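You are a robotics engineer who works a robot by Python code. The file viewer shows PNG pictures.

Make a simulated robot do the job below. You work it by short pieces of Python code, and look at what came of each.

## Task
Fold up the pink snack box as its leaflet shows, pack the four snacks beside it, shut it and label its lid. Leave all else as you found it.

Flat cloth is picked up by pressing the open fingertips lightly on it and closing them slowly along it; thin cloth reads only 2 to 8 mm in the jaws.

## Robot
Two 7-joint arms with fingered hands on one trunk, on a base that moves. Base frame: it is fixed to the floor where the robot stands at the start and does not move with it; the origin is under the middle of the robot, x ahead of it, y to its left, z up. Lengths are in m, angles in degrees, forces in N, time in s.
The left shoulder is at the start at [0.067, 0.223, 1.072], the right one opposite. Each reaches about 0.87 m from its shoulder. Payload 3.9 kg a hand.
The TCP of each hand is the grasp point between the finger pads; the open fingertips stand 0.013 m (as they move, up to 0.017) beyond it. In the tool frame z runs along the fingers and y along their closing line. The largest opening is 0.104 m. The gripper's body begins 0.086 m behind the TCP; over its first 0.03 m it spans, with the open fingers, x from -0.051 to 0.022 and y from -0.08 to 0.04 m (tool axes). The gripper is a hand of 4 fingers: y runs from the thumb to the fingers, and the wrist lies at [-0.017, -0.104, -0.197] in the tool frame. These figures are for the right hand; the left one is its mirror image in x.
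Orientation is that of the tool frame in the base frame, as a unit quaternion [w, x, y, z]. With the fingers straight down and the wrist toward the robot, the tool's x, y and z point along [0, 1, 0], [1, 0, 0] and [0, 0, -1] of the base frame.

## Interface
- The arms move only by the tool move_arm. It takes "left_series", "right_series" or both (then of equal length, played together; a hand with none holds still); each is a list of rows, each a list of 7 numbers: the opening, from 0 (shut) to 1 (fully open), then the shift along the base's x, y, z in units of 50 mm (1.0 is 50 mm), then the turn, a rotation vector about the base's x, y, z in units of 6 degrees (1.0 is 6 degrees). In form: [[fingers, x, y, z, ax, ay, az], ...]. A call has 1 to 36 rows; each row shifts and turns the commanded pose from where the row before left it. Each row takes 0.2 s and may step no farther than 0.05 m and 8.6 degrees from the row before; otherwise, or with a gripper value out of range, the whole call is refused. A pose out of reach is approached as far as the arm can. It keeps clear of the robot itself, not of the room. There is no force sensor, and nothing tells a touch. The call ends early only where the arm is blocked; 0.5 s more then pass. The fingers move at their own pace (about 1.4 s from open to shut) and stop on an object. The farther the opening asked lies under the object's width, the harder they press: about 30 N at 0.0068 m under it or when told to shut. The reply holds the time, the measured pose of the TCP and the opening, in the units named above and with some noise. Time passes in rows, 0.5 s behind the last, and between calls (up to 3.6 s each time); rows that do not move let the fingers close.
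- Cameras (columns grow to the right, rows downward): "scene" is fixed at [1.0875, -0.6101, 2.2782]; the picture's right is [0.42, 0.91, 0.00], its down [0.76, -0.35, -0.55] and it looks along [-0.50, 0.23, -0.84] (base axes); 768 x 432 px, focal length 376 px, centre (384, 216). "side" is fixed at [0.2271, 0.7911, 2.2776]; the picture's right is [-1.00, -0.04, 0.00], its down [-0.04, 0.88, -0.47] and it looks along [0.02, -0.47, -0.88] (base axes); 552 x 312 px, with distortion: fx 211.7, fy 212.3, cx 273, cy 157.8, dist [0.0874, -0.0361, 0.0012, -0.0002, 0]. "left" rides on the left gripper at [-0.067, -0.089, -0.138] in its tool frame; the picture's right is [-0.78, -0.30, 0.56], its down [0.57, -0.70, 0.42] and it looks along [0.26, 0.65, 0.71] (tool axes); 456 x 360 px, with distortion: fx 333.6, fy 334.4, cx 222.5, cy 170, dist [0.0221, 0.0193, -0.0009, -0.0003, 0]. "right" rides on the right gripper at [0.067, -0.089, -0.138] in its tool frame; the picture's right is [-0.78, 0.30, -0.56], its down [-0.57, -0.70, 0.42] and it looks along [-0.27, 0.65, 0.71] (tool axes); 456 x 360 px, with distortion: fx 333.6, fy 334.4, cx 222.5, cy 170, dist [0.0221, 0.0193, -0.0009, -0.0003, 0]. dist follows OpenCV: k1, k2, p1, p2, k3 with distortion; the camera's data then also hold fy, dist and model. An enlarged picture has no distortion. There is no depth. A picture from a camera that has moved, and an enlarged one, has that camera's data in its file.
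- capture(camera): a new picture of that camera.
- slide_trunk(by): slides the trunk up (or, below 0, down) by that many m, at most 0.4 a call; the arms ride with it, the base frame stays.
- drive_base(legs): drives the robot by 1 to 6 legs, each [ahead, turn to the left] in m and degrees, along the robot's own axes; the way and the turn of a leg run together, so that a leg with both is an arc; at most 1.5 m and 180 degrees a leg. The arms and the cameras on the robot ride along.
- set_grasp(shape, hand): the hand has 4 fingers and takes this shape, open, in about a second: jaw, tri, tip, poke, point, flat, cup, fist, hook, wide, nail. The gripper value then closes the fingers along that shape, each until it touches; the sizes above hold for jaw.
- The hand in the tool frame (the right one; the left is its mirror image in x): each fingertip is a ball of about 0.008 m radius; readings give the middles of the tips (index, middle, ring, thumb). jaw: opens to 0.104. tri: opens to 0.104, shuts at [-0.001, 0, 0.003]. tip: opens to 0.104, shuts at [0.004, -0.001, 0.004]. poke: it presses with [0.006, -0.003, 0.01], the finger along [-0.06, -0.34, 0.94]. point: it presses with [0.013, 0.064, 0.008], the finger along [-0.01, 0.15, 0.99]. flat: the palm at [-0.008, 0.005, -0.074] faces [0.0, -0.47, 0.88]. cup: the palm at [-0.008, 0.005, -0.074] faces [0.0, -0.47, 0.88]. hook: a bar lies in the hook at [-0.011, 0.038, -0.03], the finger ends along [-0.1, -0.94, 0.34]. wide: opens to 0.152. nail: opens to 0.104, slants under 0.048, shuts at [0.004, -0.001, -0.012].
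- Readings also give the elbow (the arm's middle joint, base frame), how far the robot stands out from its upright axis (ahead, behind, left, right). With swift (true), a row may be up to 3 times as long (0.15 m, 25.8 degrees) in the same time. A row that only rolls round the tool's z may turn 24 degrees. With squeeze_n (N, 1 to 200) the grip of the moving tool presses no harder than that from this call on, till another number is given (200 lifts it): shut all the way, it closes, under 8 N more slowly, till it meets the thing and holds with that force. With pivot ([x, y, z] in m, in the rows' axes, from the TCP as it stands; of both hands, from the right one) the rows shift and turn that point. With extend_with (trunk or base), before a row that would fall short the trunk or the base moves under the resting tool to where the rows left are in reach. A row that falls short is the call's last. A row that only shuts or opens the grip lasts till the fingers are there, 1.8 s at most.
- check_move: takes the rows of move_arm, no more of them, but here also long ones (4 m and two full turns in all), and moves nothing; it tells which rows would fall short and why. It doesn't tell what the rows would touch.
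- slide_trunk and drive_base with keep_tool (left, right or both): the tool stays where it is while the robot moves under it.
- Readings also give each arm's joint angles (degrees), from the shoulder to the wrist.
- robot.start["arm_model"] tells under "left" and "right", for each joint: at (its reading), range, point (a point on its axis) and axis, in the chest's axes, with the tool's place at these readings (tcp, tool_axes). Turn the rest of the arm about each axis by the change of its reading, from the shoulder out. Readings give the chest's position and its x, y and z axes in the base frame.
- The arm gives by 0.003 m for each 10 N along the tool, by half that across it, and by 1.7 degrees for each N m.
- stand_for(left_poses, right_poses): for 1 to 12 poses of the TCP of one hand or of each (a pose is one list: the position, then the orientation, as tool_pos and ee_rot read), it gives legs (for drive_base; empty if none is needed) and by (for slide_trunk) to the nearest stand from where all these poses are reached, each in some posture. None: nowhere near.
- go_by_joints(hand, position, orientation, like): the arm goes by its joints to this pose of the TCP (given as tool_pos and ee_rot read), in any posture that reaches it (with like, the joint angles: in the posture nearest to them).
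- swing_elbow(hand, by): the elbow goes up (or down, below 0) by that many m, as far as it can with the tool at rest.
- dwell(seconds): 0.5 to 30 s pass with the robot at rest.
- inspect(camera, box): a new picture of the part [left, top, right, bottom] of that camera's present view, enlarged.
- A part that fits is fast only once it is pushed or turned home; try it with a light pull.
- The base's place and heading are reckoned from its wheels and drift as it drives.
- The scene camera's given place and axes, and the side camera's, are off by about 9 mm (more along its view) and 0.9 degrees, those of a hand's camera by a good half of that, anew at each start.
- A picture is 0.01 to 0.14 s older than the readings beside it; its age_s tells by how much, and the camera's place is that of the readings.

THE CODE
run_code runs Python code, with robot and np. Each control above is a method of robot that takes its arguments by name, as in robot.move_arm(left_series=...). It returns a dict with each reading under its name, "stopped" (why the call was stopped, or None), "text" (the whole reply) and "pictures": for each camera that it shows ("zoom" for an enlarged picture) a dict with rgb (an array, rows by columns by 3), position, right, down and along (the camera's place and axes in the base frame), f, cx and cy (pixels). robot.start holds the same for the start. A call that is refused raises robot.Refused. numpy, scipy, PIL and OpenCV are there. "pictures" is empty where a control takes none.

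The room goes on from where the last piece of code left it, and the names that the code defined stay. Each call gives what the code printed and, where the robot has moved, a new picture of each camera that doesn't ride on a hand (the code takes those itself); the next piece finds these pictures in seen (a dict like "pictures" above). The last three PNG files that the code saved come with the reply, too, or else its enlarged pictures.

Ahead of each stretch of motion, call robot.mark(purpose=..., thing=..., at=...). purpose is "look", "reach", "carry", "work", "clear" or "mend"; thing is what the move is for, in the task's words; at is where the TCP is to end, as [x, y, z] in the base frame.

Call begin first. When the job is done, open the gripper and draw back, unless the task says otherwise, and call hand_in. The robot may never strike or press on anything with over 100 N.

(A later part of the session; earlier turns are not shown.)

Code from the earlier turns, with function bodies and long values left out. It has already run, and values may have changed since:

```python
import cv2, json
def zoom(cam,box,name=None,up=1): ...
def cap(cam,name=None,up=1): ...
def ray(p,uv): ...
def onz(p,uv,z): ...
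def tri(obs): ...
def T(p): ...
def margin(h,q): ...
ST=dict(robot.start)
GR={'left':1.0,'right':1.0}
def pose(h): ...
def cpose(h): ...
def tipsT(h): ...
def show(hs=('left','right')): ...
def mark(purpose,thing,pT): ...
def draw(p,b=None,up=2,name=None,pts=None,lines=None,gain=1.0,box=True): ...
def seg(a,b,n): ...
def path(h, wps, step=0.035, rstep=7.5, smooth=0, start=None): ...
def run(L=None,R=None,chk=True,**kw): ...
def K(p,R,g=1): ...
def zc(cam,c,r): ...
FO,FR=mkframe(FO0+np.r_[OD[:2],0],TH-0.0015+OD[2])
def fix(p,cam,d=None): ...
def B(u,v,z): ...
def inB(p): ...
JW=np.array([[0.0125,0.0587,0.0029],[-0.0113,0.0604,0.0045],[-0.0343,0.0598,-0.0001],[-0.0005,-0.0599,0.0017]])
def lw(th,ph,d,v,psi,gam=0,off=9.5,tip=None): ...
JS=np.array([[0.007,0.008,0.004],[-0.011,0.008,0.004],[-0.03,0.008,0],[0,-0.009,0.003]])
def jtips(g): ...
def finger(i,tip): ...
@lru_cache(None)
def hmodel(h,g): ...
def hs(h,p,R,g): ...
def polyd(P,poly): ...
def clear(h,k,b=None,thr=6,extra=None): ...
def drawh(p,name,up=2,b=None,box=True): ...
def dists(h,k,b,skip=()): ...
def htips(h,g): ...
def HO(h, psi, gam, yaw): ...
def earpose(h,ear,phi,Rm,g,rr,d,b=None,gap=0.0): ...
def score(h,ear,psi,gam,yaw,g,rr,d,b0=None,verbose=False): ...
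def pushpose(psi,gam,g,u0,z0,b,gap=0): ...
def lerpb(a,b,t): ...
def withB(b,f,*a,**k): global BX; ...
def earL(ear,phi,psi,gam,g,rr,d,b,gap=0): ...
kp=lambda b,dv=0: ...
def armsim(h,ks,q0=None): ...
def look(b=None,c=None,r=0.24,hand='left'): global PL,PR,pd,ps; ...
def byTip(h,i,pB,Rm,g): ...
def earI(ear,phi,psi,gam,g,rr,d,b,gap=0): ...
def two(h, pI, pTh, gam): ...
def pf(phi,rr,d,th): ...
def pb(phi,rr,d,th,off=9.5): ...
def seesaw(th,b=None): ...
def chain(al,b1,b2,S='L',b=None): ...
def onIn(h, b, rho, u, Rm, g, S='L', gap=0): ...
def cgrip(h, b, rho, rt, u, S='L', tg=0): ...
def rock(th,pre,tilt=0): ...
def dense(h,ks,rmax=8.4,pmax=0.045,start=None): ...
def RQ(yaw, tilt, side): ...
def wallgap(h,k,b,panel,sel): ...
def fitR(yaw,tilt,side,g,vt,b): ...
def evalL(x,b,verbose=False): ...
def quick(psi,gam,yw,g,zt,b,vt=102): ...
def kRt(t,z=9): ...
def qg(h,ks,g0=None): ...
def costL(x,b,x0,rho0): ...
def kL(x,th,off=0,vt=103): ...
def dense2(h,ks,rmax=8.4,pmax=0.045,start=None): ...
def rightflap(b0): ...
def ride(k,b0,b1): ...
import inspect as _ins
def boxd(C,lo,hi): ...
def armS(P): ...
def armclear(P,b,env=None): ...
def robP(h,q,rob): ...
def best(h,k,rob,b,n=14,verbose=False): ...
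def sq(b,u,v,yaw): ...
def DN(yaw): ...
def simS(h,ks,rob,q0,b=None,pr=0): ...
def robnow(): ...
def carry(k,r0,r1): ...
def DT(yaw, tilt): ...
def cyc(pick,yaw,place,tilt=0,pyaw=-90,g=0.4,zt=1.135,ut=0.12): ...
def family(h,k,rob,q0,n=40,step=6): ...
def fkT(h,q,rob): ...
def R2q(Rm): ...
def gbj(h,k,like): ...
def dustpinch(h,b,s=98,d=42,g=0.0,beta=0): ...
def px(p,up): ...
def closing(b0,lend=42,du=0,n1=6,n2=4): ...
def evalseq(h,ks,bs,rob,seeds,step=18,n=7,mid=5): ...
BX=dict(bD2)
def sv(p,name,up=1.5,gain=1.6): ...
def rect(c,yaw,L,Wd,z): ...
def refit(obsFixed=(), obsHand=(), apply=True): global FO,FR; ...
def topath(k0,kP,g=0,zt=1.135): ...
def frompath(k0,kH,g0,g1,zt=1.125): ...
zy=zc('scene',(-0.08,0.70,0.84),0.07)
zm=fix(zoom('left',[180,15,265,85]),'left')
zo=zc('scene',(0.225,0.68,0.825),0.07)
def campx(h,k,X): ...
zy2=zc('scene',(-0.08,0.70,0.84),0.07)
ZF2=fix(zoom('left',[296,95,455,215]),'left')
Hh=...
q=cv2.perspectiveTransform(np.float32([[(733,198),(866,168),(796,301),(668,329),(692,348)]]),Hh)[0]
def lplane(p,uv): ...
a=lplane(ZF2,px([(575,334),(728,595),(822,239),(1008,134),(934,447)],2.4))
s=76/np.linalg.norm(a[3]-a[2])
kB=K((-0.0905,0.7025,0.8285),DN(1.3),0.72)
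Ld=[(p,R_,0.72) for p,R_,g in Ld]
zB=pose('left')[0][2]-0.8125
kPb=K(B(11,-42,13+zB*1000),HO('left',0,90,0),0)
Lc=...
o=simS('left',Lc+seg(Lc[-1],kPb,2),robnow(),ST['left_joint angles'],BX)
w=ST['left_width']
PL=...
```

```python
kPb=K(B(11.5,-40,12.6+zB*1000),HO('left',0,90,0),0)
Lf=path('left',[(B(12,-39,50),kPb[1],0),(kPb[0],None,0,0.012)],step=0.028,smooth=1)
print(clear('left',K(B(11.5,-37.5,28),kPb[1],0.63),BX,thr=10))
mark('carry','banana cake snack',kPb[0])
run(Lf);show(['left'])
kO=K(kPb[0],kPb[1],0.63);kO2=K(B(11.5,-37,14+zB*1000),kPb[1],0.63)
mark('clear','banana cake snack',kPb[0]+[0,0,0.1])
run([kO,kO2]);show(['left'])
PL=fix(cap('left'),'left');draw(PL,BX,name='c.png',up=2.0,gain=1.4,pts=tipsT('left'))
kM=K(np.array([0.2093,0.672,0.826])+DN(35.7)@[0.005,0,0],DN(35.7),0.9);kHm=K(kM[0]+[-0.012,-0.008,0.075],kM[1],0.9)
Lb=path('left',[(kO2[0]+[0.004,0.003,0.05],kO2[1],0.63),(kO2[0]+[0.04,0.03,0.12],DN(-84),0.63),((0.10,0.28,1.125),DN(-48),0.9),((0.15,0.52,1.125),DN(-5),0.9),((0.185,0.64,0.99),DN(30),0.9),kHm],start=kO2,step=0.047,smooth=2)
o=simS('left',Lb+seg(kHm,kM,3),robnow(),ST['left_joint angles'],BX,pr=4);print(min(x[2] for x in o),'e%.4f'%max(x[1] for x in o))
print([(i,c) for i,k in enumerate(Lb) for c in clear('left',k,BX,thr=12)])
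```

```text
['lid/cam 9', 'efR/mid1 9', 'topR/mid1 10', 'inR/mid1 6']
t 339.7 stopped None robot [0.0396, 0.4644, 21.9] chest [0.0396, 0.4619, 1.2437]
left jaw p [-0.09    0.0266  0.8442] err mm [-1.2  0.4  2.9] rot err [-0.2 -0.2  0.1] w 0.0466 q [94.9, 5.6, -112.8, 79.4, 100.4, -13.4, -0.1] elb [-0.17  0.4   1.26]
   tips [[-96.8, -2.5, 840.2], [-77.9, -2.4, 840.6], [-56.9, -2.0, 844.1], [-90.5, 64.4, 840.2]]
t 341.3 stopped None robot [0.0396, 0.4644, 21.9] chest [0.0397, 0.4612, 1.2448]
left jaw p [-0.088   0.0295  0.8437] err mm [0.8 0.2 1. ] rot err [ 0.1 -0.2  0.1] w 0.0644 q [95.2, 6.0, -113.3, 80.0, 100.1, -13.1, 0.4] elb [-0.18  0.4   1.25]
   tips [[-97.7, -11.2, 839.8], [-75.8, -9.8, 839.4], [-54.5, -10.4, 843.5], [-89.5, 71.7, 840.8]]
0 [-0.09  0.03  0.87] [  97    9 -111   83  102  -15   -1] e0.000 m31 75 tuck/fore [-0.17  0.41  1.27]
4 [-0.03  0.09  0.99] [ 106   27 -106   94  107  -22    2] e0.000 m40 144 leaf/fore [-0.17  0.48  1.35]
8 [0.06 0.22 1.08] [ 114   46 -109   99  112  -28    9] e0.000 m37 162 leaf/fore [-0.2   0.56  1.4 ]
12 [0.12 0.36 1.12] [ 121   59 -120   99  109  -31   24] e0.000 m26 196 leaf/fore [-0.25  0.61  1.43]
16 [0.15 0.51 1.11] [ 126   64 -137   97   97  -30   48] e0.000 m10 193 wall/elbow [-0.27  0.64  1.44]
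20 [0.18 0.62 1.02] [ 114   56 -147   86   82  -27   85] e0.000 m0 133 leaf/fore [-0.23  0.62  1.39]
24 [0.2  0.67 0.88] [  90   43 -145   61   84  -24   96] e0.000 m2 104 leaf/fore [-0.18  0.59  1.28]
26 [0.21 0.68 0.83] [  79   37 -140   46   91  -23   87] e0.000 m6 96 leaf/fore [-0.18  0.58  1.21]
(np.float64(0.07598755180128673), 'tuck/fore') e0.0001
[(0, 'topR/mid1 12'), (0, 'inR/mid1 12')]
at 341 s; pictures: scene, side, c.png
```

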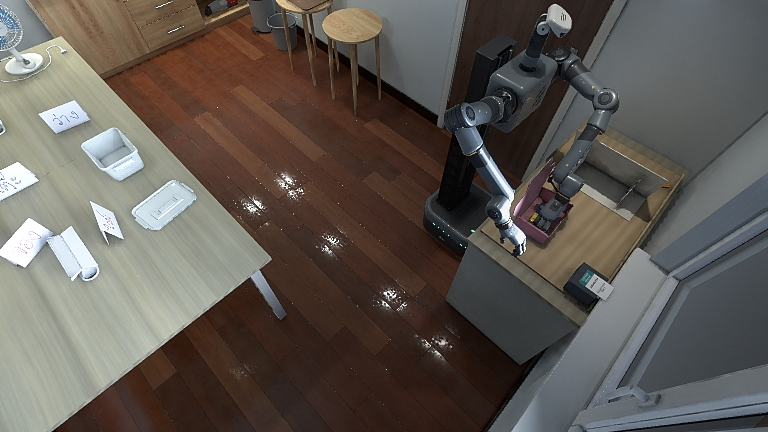

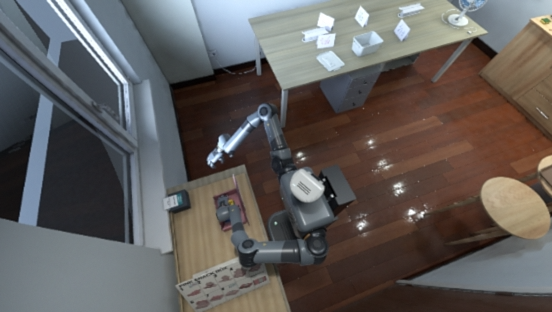

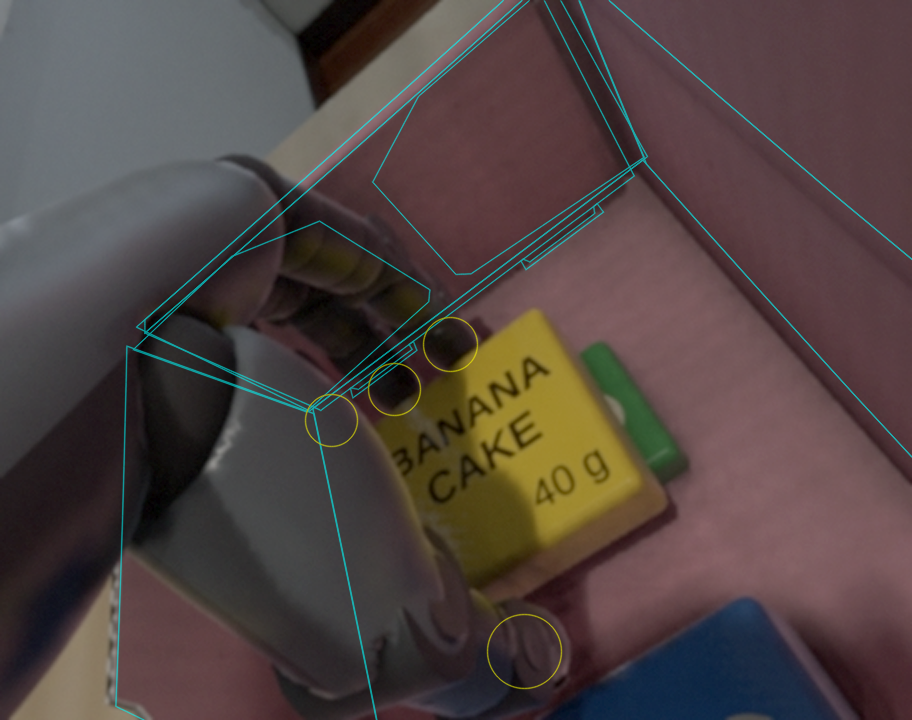

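```python
mark('reach','dried mango snack',kM[0])
run(qg('left',Lb));show(['left'])
PL=fix(cap('left'),'left');draw(PL,BX,name='a.png',up=2.2,gain=1.4,pts=tipsT('left'),lines=[rect((0.2093,0.672),35.7,0.0785,0.05,0.8245),np.array([[0.2715,0.6,0.8125],[0.2715,0.78,0.8125],[0.2715,0.78,0.832],[0.2715,0.6,0.832]])])
ps=zc('scene',B(0,0,60),0.2);draw(ps,BX,name='b.png',up=1.3,gain=1.3)
```

```text
t 346.7 stopped None robot [0.0396, 0.4644, 21.9] chest [0.0406, 0.4601, 1.2469]
left jaw p [0.1936 0.6687 0.9001] err mm [-0.8  0.7 -0.9] rot err [ 0.2  0.  -0.1] w 0.0935 q [82.9, 54.5, -120.2, 66.3, 67.4, -37.0, 90.9] elb [-0.21  0.64  1.27]
   tips [[244.6, 690.2, 895.6], [232.3, 708.8, 896.1], [218.0, 728.8, 900.8], [147.8, 636.3, 897.5]]
at 347 s; pictures: scene, side, a.png, b.png
```

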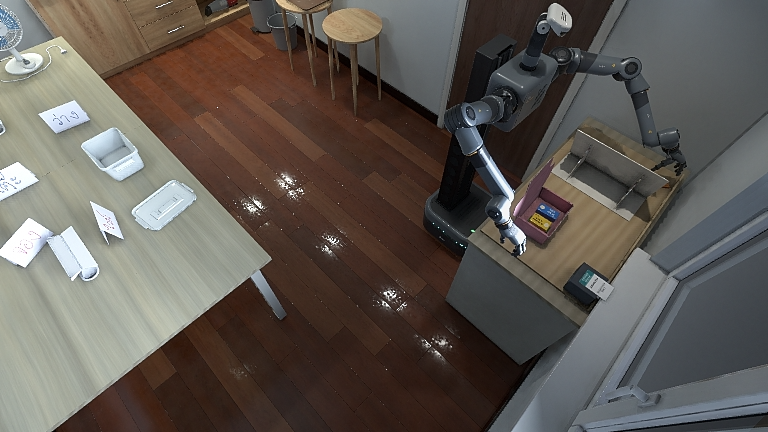

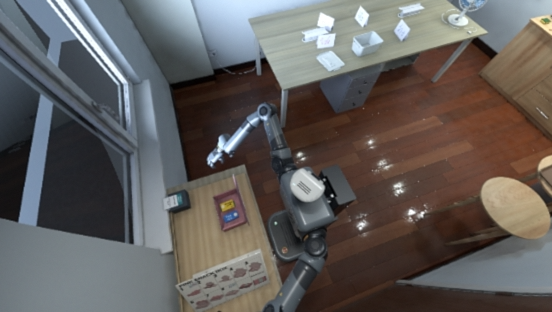

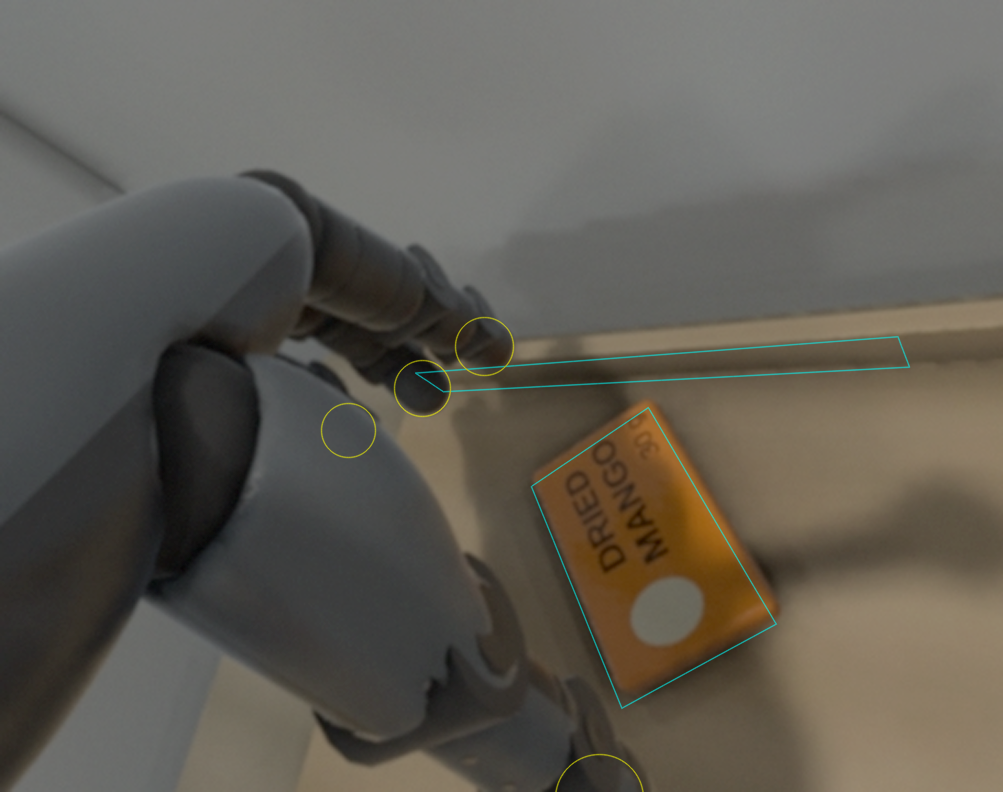

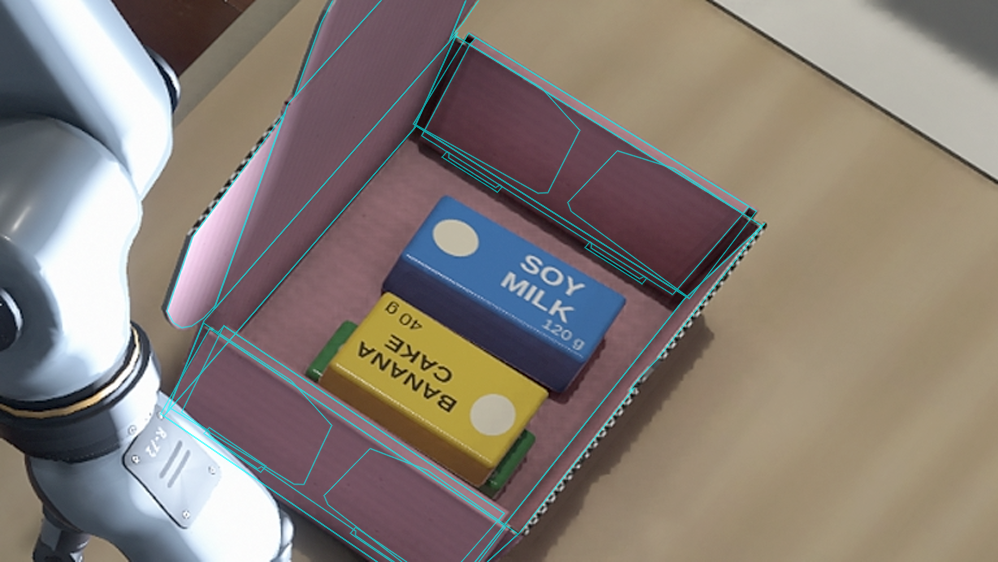

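```python
zm2=fix(zoom('left',[205,160,400,335]),'left');sv(zm2,'a.png',2.2,1.4)
```

```text
at 347 s; pictures: a.png
```

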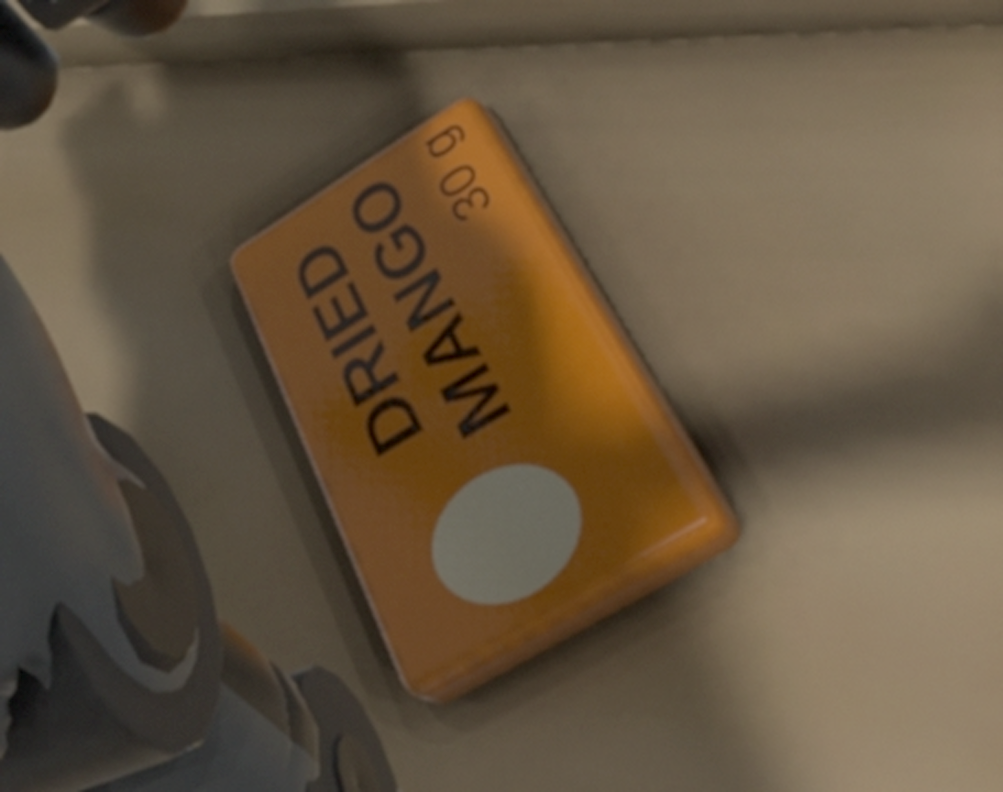

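```python
X,e=tri([(zm2,px((507,534),2.2)),(zm,px((605,438),2.2))]);print('disc',np.round(T(X)*1000,1),e)
X,e=tri([(zm2,px((458,178),2.2)),(zo,px((648,518),1.5))]);print('0',np.round(T(X)*1000,1),e)
Cm=T(onz(zm2,px([(472,93),(226,257),(413,699),(728,526)],2.2),0.8225));print(np.round(Cm*1000,1).tolist(),Cm.mean(0))
d=(Cm[0]+Cm[1]-Cm[2]-Cm[3])/2;print(np.linalg.norm(d),np.degrees(np.arctan2(d[1],d[0])),np.linalg.norm(Cm[0]-Cm[1]))
print('rail',np.round(T(onz(zm2,px([(80,66),(1000,24)],2.2),0.8125))*1000,1).tolist())
```

```text
disc [190.9 659.1 823.2] [0.0005, 0.0005]
0 [242.9 673.1 826.4] [0.0009, 0.0009]
[[260.2, 675.2, 822.5], [230.6, 717.2, 822.5], [166.9, 670.7, 822.5], [196.2, 629.7, 822.5]] [0.2135 0.6732 0.8225]
0.07865089589926301 35.79484050061979 0.05134932006033082
rail [[274.3, 770.6, 812.5], [272.4, 600.1, 812.5]]
at 347 s; pictures: none, as the robot has not moved
```

```python
kM=K(np.array([0.2132,0.673,0.8258])+DN(35.8)@[0.004,0.0,0],DN(35.8),0.9)
Ld=path('left',[(kM[0]+[0,0,0.032],kM[1],0.9),(kM[0],None,0.9,0.016)],step=0.028,smooth=1)
mark('reach','dried mango snack',kM[0])
run(Ld);show(['left'])
PL=fix(cap('left'),'left');draw(PL,BX,name='a.png',up=1.8,gain=1.4,pts=tipsT('left'))
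if abs(pose('left')[0][2]-kM[0][2])<0.003:
    run([K(kM[0],kM[1],0)]*4,squeeze_n=14);show(['left'])
    PL=fix(cap('left'),'left');draw(PL,BX,name='b.png',up=1.8,gain=1.4,pts=tipsT('left'))
```

```text
t 348.2 stopped None robot [0.0396, 0.4644, 21.9] chest [0.0401, 0.4612, 1.2479]
left jaw p [0.2111 0.6772 0.8241] err mm [ 0.2  0.9 -1.7] rot err [ 0.2  0.  -0.2] w 0.0933 q [70.4, 39.7, -116.1, 40.8, 75.2, -31.4, 80.5] elb [-0.2   0.6   1.18]
   tips [[262.1, 698.7, 819.6], [249.8, 717.2, 820.1], [235.5, 737.2, 824.8], [165.3, 644.7, 821.5]]
t 349.9 stopped None robot [0.0396, 0.4644, 21.9] chest [0.0403, 0.4612, 1.2479]
left jaw p [0.2115 0.6772 0.824 ] err mm [ 0.7  0.9 -1.8] rot err [ 0.3 -0.1 -0.2] w 0.0766 q [70.3, 39.6, -116.1, 40.6, 75.3, -31.4, 80.3] elb [-0.19  0.6   1.19]
   tips [[256.1, 695.5, 819.6], [243.8, 714.6, 820.1], [227.5, 728.7, 824.1], [175.7, 651.6, 820.9]]
at 350 s; pictures: scene, side, a.png, b.png
```

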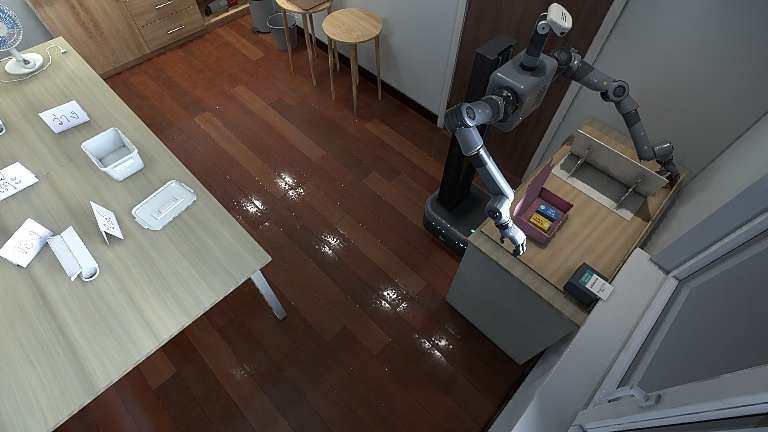

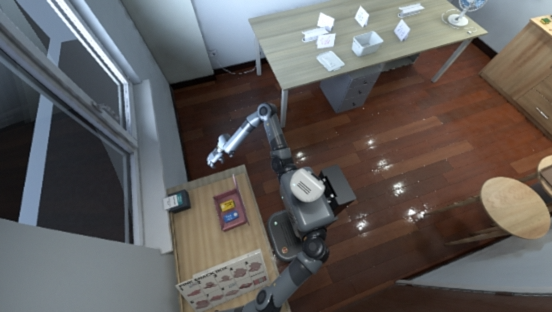

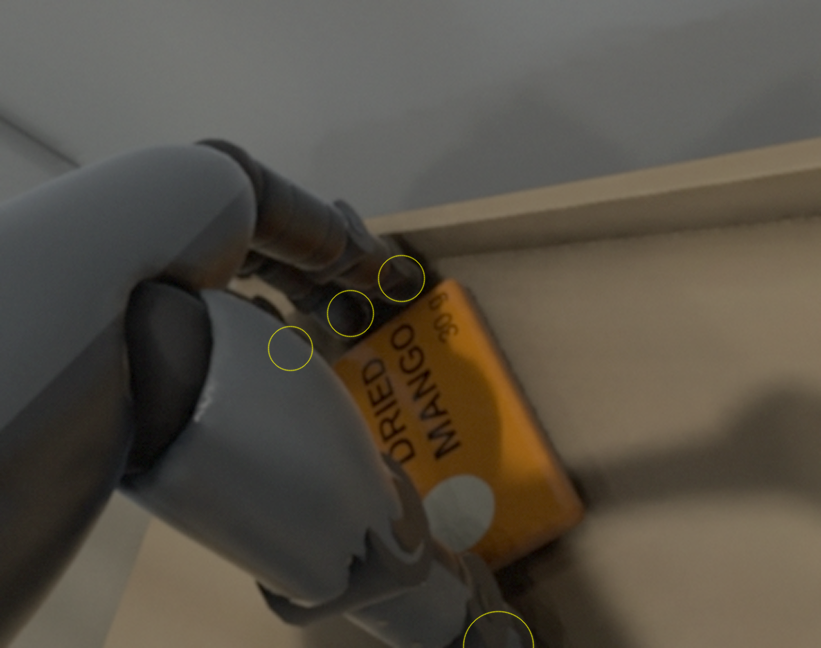

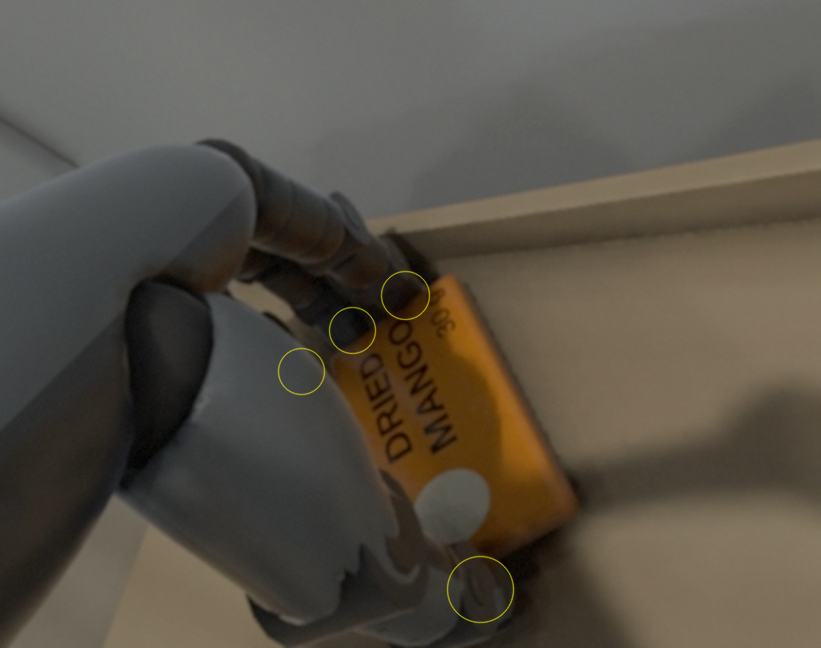

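```python
kPm=K(B(14,-2,48.5),HO('left',0,90,0),0)
Lc=path('left',[(kM[0]+[-0.002,0,0.03],kM[1],0,0.016),((0.185,0.645,0.97),DN(25),0),((0.15,0.54,1.135),DN(-12),0),((0.10,0.28,1.135),DN(-58),0),(kPm[0]+[0.035,0.03,0.125],DN(-87),0),(kPm[0]+[0.006,0.004,0.05],kPm[1],0)],step=0.047,smooth=2)
o=simS('left',Lc+seg(Lc[-1],kPm,2),robnow(),ST['left_joint angles'],BX);print(min(x[2] for x in o),'e%.4f'%max(x[1] for x in o),np.round(o[-1][0]),o[-1][2],clear('left',K(kPm[0],kPm[1],0.9),BX,thr=12))
mark('carry','dried mango snack',kPm[0])
run(Lc[:3]);w=ST['left_width'];print(w,pose('left')[0])
PL=fix(cap('left'),'left');draw(PL,BX,name='a.png',up=1.6,gain=1.4,pts=tipsT('left'))
tl=tipsT('left');print(np.linalg.norm(tl[0]-tl[3]))
```

```text
(np.float64(0.06536519984812625), 'leaf/fore') e0.0001 [  91.   16. -109.   89.   88.  -17.    5.] (np.float64(0.06536519984812625), 'leaf/fore') []
0.0766 [0.2006 0.6663 0.8951]
0.09158749914699049
at 351 s; pictures: scene, side, a.png
```

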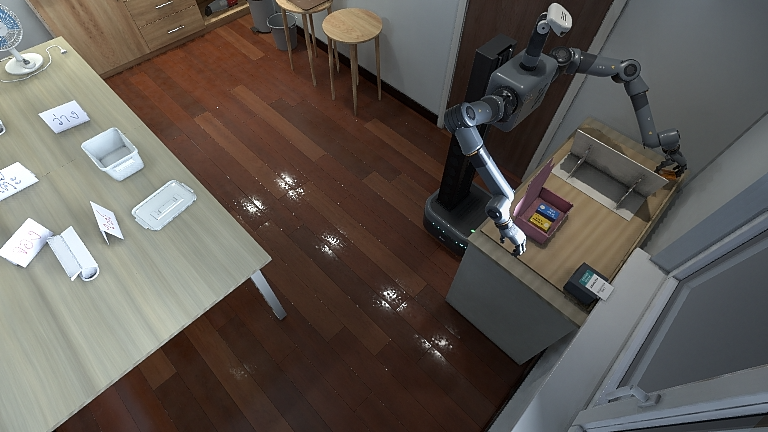

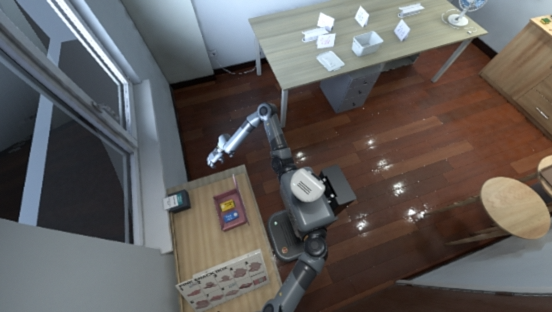

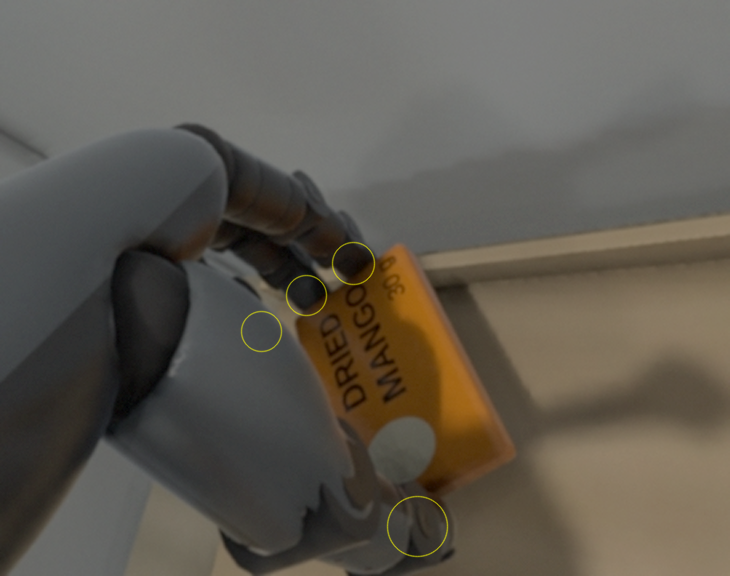

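```python
kPm=K(B(14,-2,48),HO('left',0,85,0),0)
Lr=Lc[3:]+seg(Lc[-1],K(kPm[0]+[0,0,0.018],kPm[1],0),1)+[kPm]
run(Lr);show(['left']);print(np.round(inB(pose('left')[0]),1))
PL=fix(cap('left'),'left');draw(PL,BX,name='c.png',up=2.0,gain=1.4,pts=tipsT('left'))
ps=zc('scene',B(0,0,60),0.2);draw(ps,BX,name='b.png',up=1.3,gain=1.3)
```

```text
t 356.5 stopped None robot [0.0396, 0.4644, 22.0] chest [0.0394, 0.4609, 1.2489]
left jaw p [-0.0878  0.0659  0.8619] err mm [-0.5  1.6  0.4] rot err [0.2 0.1 0. ] w 0.0771 q [89.4, 18.3, -110.2, 90.9, 81.5, -10.9, 9.2] elb [-0.16  0.46  1.25]
   tips [[-97.6, 18.5, 861.3], [-74.9, 18.0, 861.8], [-54.0, 24.0, 865.3], [-88.9, 109.5, 855.2]]
[13.5 -0.4 48.4]
at 356 s; pictures: scene, side, c.png, b.png
```

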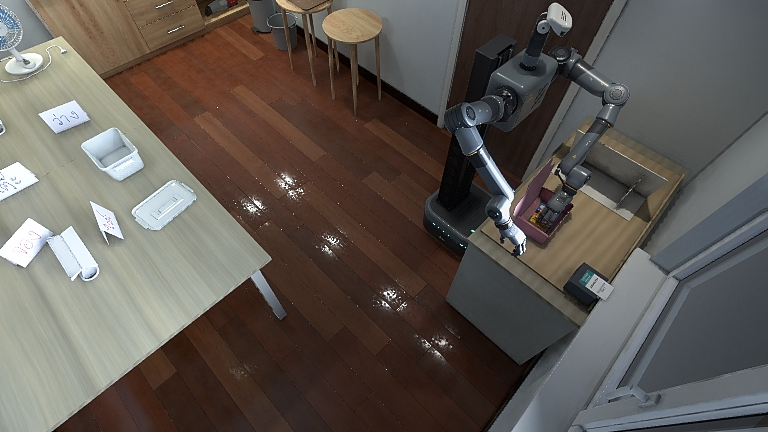

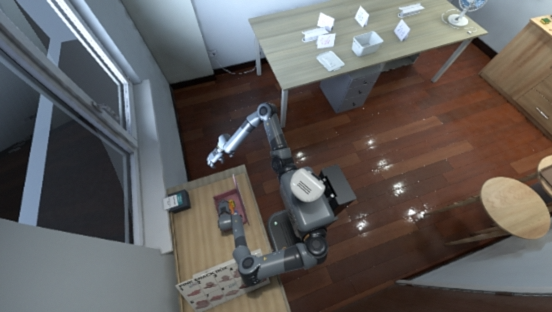

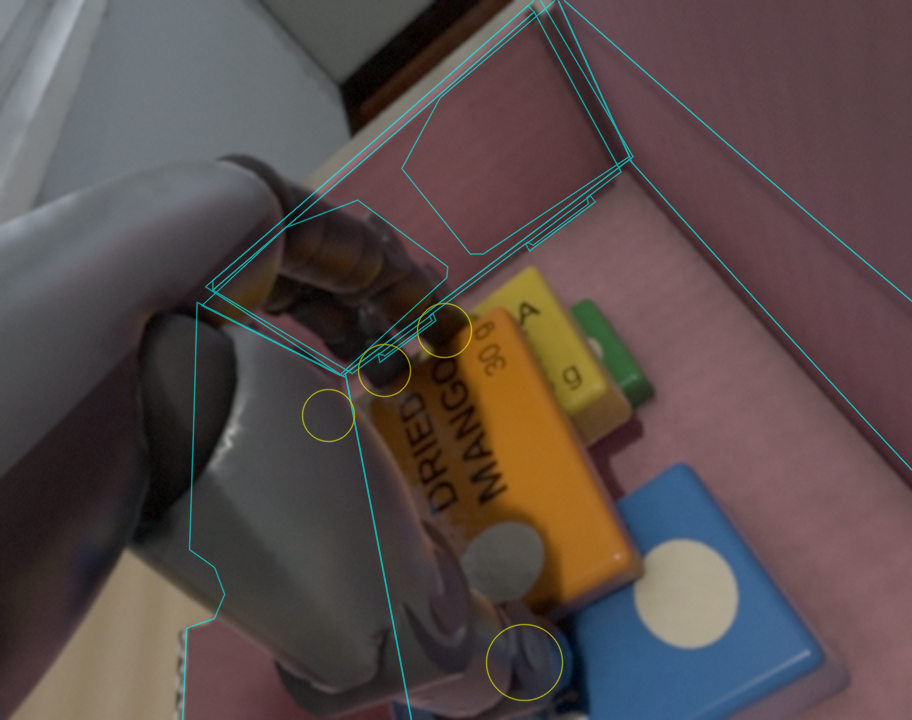

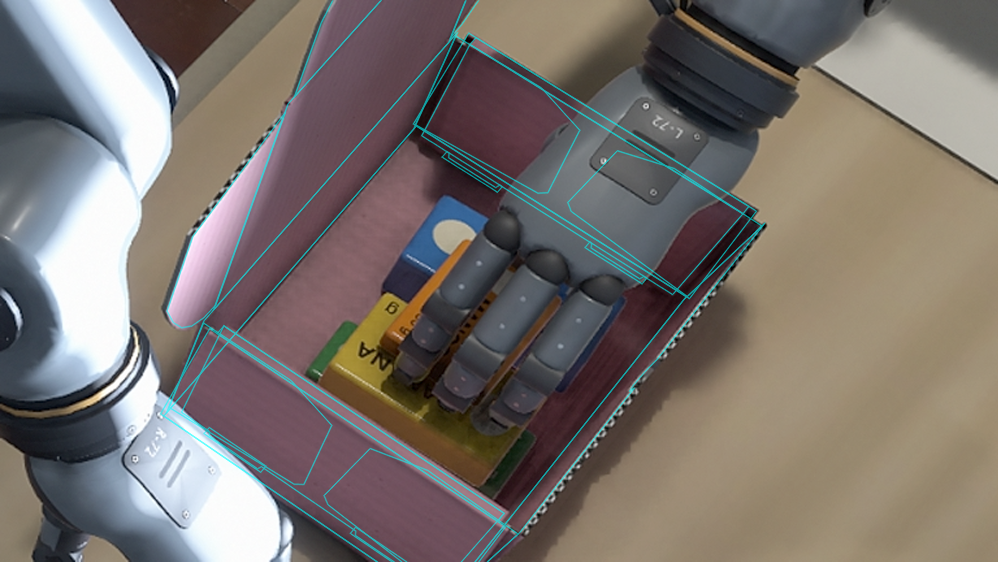

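```python
k1=K(kPm[0]+[0,0,-0.001],kPm[1],0);kO=K(k1[0],k1[1],0.93)
mark('clear','dried mango snack',kPm[0]+[0.012,0.01,0.07])
run([k1,kO,kO,K(k1[0]+[0.002,0,0.03],k1[1],0.93),K(k1[0]+[0.012,0.01,0.07],k1[1],0.93)]);show()
look(BX,hand='left',c=B(0,0,60),r=0.2)
```

```text
t 358.8 stopped None robot [0.0396, 0.4644, 21.9] chest [0.0407, 0.461, 1.2452]
left jaw p [-0.0757  0.0745  0.9298] err mm [-0.5  0.2 -0.7] rot err [0.1 0.1 0.2] w 0.0935 q [95.6, 25.5, -104.3, 97.5, 94.7, -16.8, -0.1] elb [-0.16  0.49  1.29]
   tips [[-85.8, 17.9, 930.9], [-63.1, 18.7, 931.4], [-39.8, 19.7, 934.2], [-78.5, 130.8, 922.7]]
right jaw p [-0.1101 -0.2406  0.947 ] err mm [-2.1 -1.6  0.2] rot err [-0.   0.   0.3] w 0.0405 q [31.1, 119.8, -68.5, 119.7, 104.1, -11.0, -2.6] elb [-0.48 -0.22  1.37]
   tips [[-82.8, -226.7, 943.5], [-79.6, -246.9, 944.4], [-76.9, -267.6, 947.0], [-138.8, -245.9, 944.0]]
at 359 s; pictures: scene, side, a.png, b.png, c.png
```

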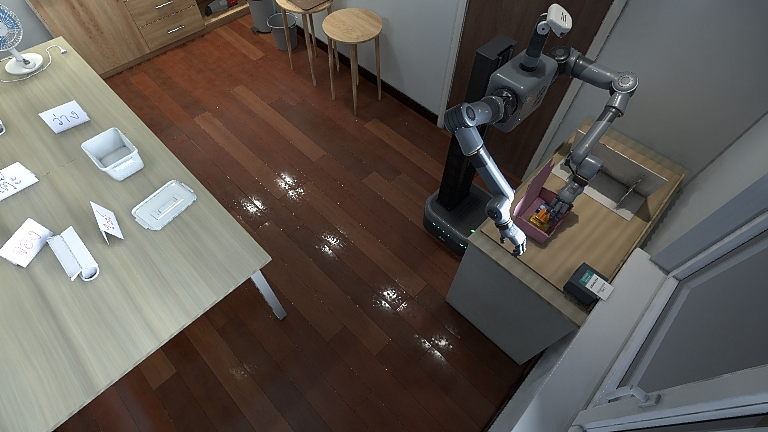

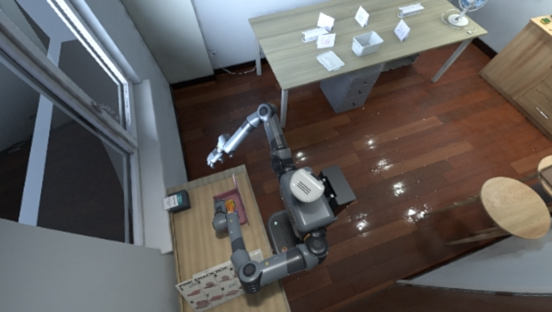

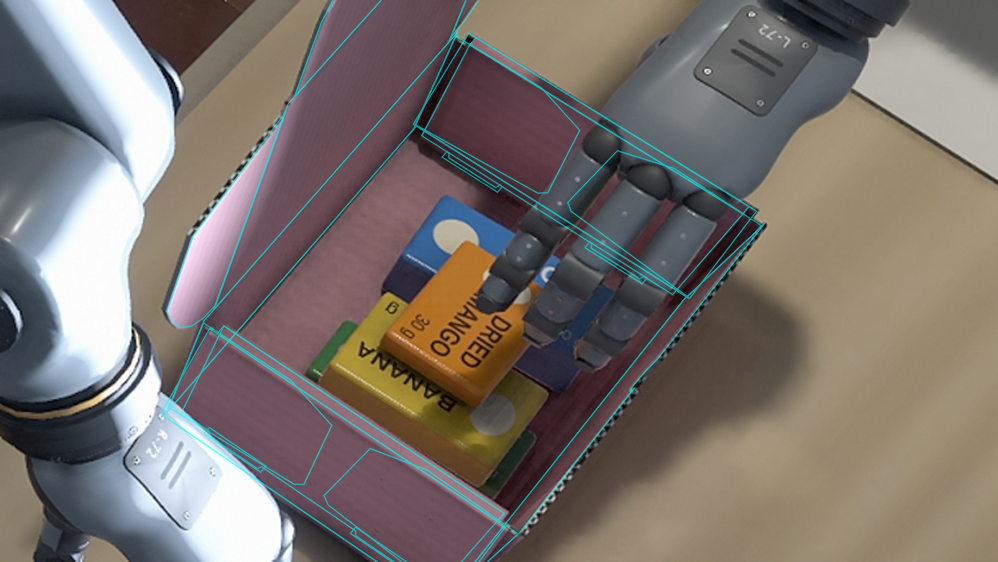

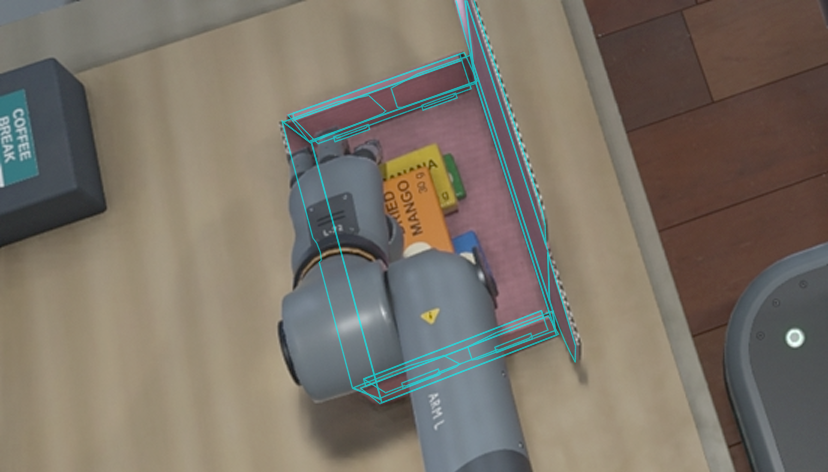

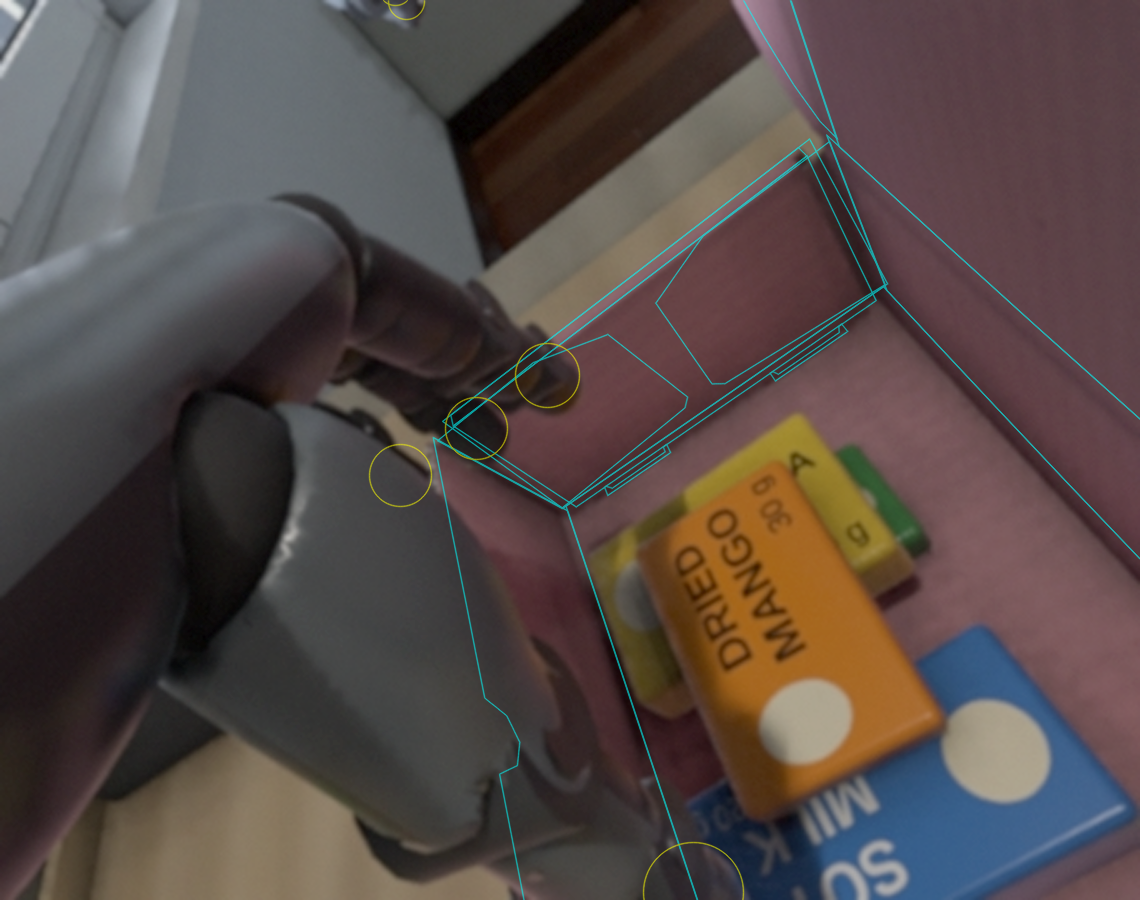

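```python
def closing(b0,lend=42,du=0,n1=12,n2=6,th=96):
    out=[]
    for a in np.linspace(0,th,n1+1): out.append(dict(b0,dustL=a,dustR=a))
    for t in np.linspace(0,1,n2+1)[1:]: out.append(dict(b0,dustL=th,dustR=th,lid=b0['lid']+(lend-b0['lid'])*t,back=b0['back']+(87-b0['back'])*min(1,2*t),u=b0['u']+du*t))
    return out
SP=88
def approach(h,rob,k0):
    kp=dustpinch(h,BX,s=SP,g=0.35);ku=dustpinch(h,BX,s=165,d=46,g=0.35)
    if h=='left':
        kq=dustpinch(h,dict(BX,dustL=60),s=170,d=62,g=0.35)
        return path(h,[kq,ku,kp],start=k0,step=0.035,rstep=8,smooth=1)
    return path(h,[(ku[0]+[0,-0.03,0],ku[1],0.35),kp],start=k0,step=0.035,rstep=8,smooth=1)
r0=robnow()
for z in(1.34,1.38,1.42):
  rob=(r0[0],r0[1],r0[2],z)
  for du in(0,-0.04):
    C_=closing(BX,du=du,n1=8,n2=4)
    for h in('left','right'):
        k0=carry(K(*cpose(h),GR[h]),r0,rob);A=approach(h,rob,k0);n=len(A)
        o=simS(h,A+[dustpinch(h,c,s=SP) for c in C_],rob,ST[h+'_joint angles'],[BX]*n+C_)
        print(z,du,h,'e%.3f@%d/%d'%(max(x[1] for x in o),np.argmax([x[1] for x in o]),n),'m%d'%min(margin(h,x[0]) for x in o),'%d %s'%(min(x[2] for x in o)[0]*1000,min(x[2] for x in o)[1]),[np.round(o[i][0]).astype(int).tolist() for i in(n,n+8,-1)])
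```

```text
1.34 0 left e0.000@28/16 m0 44 leaf/fore [[60, 27, -104, 127, 10, -102, 122], [98, 34, -124, 114, 22, -9, 59], [84, 6, -147, 47, 31, 68, 91]]
1.34 0 right e0.301@20/8 m0 9 tuck/fore [[82, 116, -147, 131, -43, -26, 129], [97, 77, -147, 114, -136, -13, 172], [97, 64, -147, 115, -107, 0, 172]]
1.34 -0.04 left e0.000@1/16 m0 50 leaf/fore [[60, 27, -104, 127, 10, -102, 122], [98, 34, -124, 114, 22, -9, 59], [91, 8, -147, 64, 36, 60, 84]]
1.34 -0.04 right e0.286@20/8 m0 9 tuck/fore [[82, 116, -147, 131, -43, -26, 129], [97, 77, -147, 114, -136, -13, 172], [96, 66, -147, 118, -108, 2, 172]]
1.38 0 left e0.000@27/16 m0 41 leaf/fore [[49, 26, -103, 120, 0, -99, 116], [91, 32, -124, 109, 19, -10, 57], [71, 0, -147, 26, 26, 74, 94]]
1.38 0 right e0.295@20/8 m0 25 tuck/fore [[77, 104, -147, 124, -50, -32, 143], [93, 73, -147, 108, -136, -18, 172], [93, 62, -147, 111, -110, -4, 172]]
1.38 -0.04 left e0.000@0/16 m0 49 leaf/fore [[49, 26, -103, 120, 0, -99, 116], [91, 32, -124, 109, 19, -10, 57], [83, 5, -147, 54, 32, 61, 85]]
1.38 -0.04 right e0.279@20/8 m0 22 tuck/fore [[77, 104, -147, 124, -50, -32, 143], [93, 73, -147, 108, -136, -18, 172], [91, 64, -147, 114, -112, -3, 172]]
1.42 0 left e0.018@28/16 m0 44 leaf/fore [[39, 25, -100, 112, -8, -94, 111], [84, 30, -123, 104, 16, -10, 55], [67, -1, -147, 23, 24, 73, 94]]
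1.42 0 right e0.287@20/8 m0 36 tuck/fore [[73, 93, -147, 117, -52, -39, 152], [89, 68, -147, 102, -135, -22, 172], [87, 53, -147, 102, -107, -7, 172]]
1.42 -0.04 left e0.000@0/16 m0 47 leaf/fore [[39, 25, -100, 112, -8, -94, 111], [84, 30, -123, 104, 16, -10, 55], [71, 1, -147, 37, 27, 66, 89]]
1.42 -0.04 right e0.274@20/8 m0 34 tuck/fore [[73, 93, -147, 117, -52, -39, 152], [89, 68, -147, 102, -135, -22, 172], [87, 59, -147, 108, -112, -7, 172]]
at 359 s; pictures: none, as the robot has not moved
```

```python
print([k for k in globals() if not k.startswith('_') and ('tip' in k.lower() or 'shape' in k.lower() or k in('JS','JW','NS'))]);print(JS,JW);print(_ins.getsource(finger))
for z,du in((1.36,-0.03),(1.40,-0.03)):
  rob=(r0[0],r0[1],r0[2],z);C_=closing(BX,du=du,n1=8,n2=4);h='right'
  k0=carry(K(*cpose(h),GR[h]),r0,rob);A=approach(h,rob,k0);n=len(A)
  for q in family(h,k0,rob,ST['right_joint angles'],n=12,step=22):
    if q[2]<-60: continue
    o=simS(h,A+[dustpinch(h,c,s=SP) for c in C_],rob,q,[BX]*n+C_)
    print(z,np.round(q).astype(int),np.round(robP(h,q,rob)[3],2),'e%.3f@%d/%d'%(max(x[1] for x in o),np.argmax([x[1] for x in o]),n),'m%d'%min(margin(h,x[0]) for x in o),'%d'%(min(x[2] for x in o)[0]*1000),[np.round(o[i][0]).astype(int).tolist() for i in(n,n+8,-1)])
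```

```text
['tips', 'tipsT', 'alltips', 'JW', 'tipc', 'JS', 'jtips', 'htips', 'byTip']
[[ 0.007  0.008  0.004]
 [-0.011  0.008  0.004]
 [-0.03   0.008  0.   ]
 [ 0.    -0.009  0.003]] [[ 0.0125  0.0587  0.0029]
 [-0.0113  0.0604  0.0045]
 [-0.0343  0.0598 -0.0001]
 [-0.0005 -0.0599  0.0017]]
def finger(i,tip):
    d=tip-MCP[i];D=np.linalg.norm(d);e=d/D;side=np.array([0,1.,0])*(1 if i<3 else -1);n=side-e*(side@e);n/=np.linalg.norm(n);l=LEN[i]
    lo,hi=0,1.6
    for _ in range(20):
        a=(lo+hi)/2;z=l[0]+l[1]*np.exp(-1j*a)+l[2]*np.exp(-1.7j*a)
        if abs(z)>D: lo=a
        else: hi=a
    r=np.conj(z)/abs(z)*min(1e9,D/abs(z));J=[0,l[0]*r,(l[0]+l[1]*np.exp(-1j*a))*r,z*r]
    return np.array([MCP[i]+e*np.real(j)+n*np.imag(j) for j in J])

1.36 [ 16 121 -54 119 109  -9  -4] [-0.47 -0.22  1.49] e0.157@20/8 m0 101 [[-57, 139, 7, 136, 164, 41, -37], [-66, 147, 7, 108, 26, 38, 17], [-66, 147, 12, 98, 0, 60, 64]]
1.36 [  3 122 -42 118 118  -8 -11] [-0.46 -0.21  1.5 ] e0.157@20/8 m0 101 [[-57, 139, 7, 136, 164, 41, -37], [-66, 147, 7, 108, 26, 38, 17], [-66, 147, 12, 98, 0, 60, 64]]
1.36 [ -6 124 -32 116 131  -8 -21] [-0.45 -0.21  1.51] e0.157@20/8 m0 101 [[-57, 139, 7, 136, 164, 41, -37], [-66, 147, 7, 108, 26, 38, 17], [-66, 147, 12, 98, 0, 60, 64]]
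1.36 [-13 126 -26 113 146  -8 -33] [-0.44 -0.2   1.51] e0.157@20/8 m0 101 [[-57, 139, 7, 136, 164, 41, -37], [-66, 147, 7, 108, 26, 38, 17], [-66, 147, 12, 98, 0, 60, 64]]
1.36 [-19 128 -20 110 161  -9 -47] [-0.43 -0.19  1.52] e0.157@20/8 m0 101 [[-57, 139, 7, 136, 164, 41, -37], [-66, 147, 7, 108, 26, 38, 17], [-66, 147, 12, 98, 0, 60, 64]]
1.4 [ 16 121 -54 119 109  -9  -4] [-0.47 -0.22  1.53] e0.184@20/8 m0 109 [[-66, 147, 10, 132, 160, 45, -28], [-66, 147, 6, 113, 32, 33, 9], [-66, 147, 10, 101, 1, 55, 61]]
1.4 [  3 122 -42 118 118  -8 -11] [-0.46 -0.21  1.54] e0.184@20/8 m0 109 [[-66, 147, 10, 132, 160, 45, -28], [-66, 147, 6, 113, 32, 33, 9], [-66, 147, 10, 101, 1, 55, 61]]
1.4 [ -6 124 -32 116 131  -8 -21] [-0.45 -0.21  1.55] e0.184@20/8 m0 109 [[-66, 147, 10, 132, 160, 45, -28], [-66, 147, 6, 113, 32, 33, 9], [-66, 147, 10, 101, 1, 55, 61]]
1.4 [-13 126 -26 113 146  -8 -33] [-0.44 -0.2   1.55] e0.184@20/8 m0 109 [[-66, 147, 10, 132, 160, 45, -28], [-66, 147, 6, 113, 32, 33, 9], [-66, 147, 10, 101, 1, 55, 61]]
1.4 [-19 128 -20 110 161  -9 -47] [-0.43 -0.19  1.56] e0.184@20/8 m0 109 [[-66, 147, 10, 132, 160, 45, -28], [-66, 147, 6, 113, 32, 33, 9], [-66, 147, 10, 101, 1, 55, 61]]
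at 359 s; pictures: none, as the robot has not moved
```

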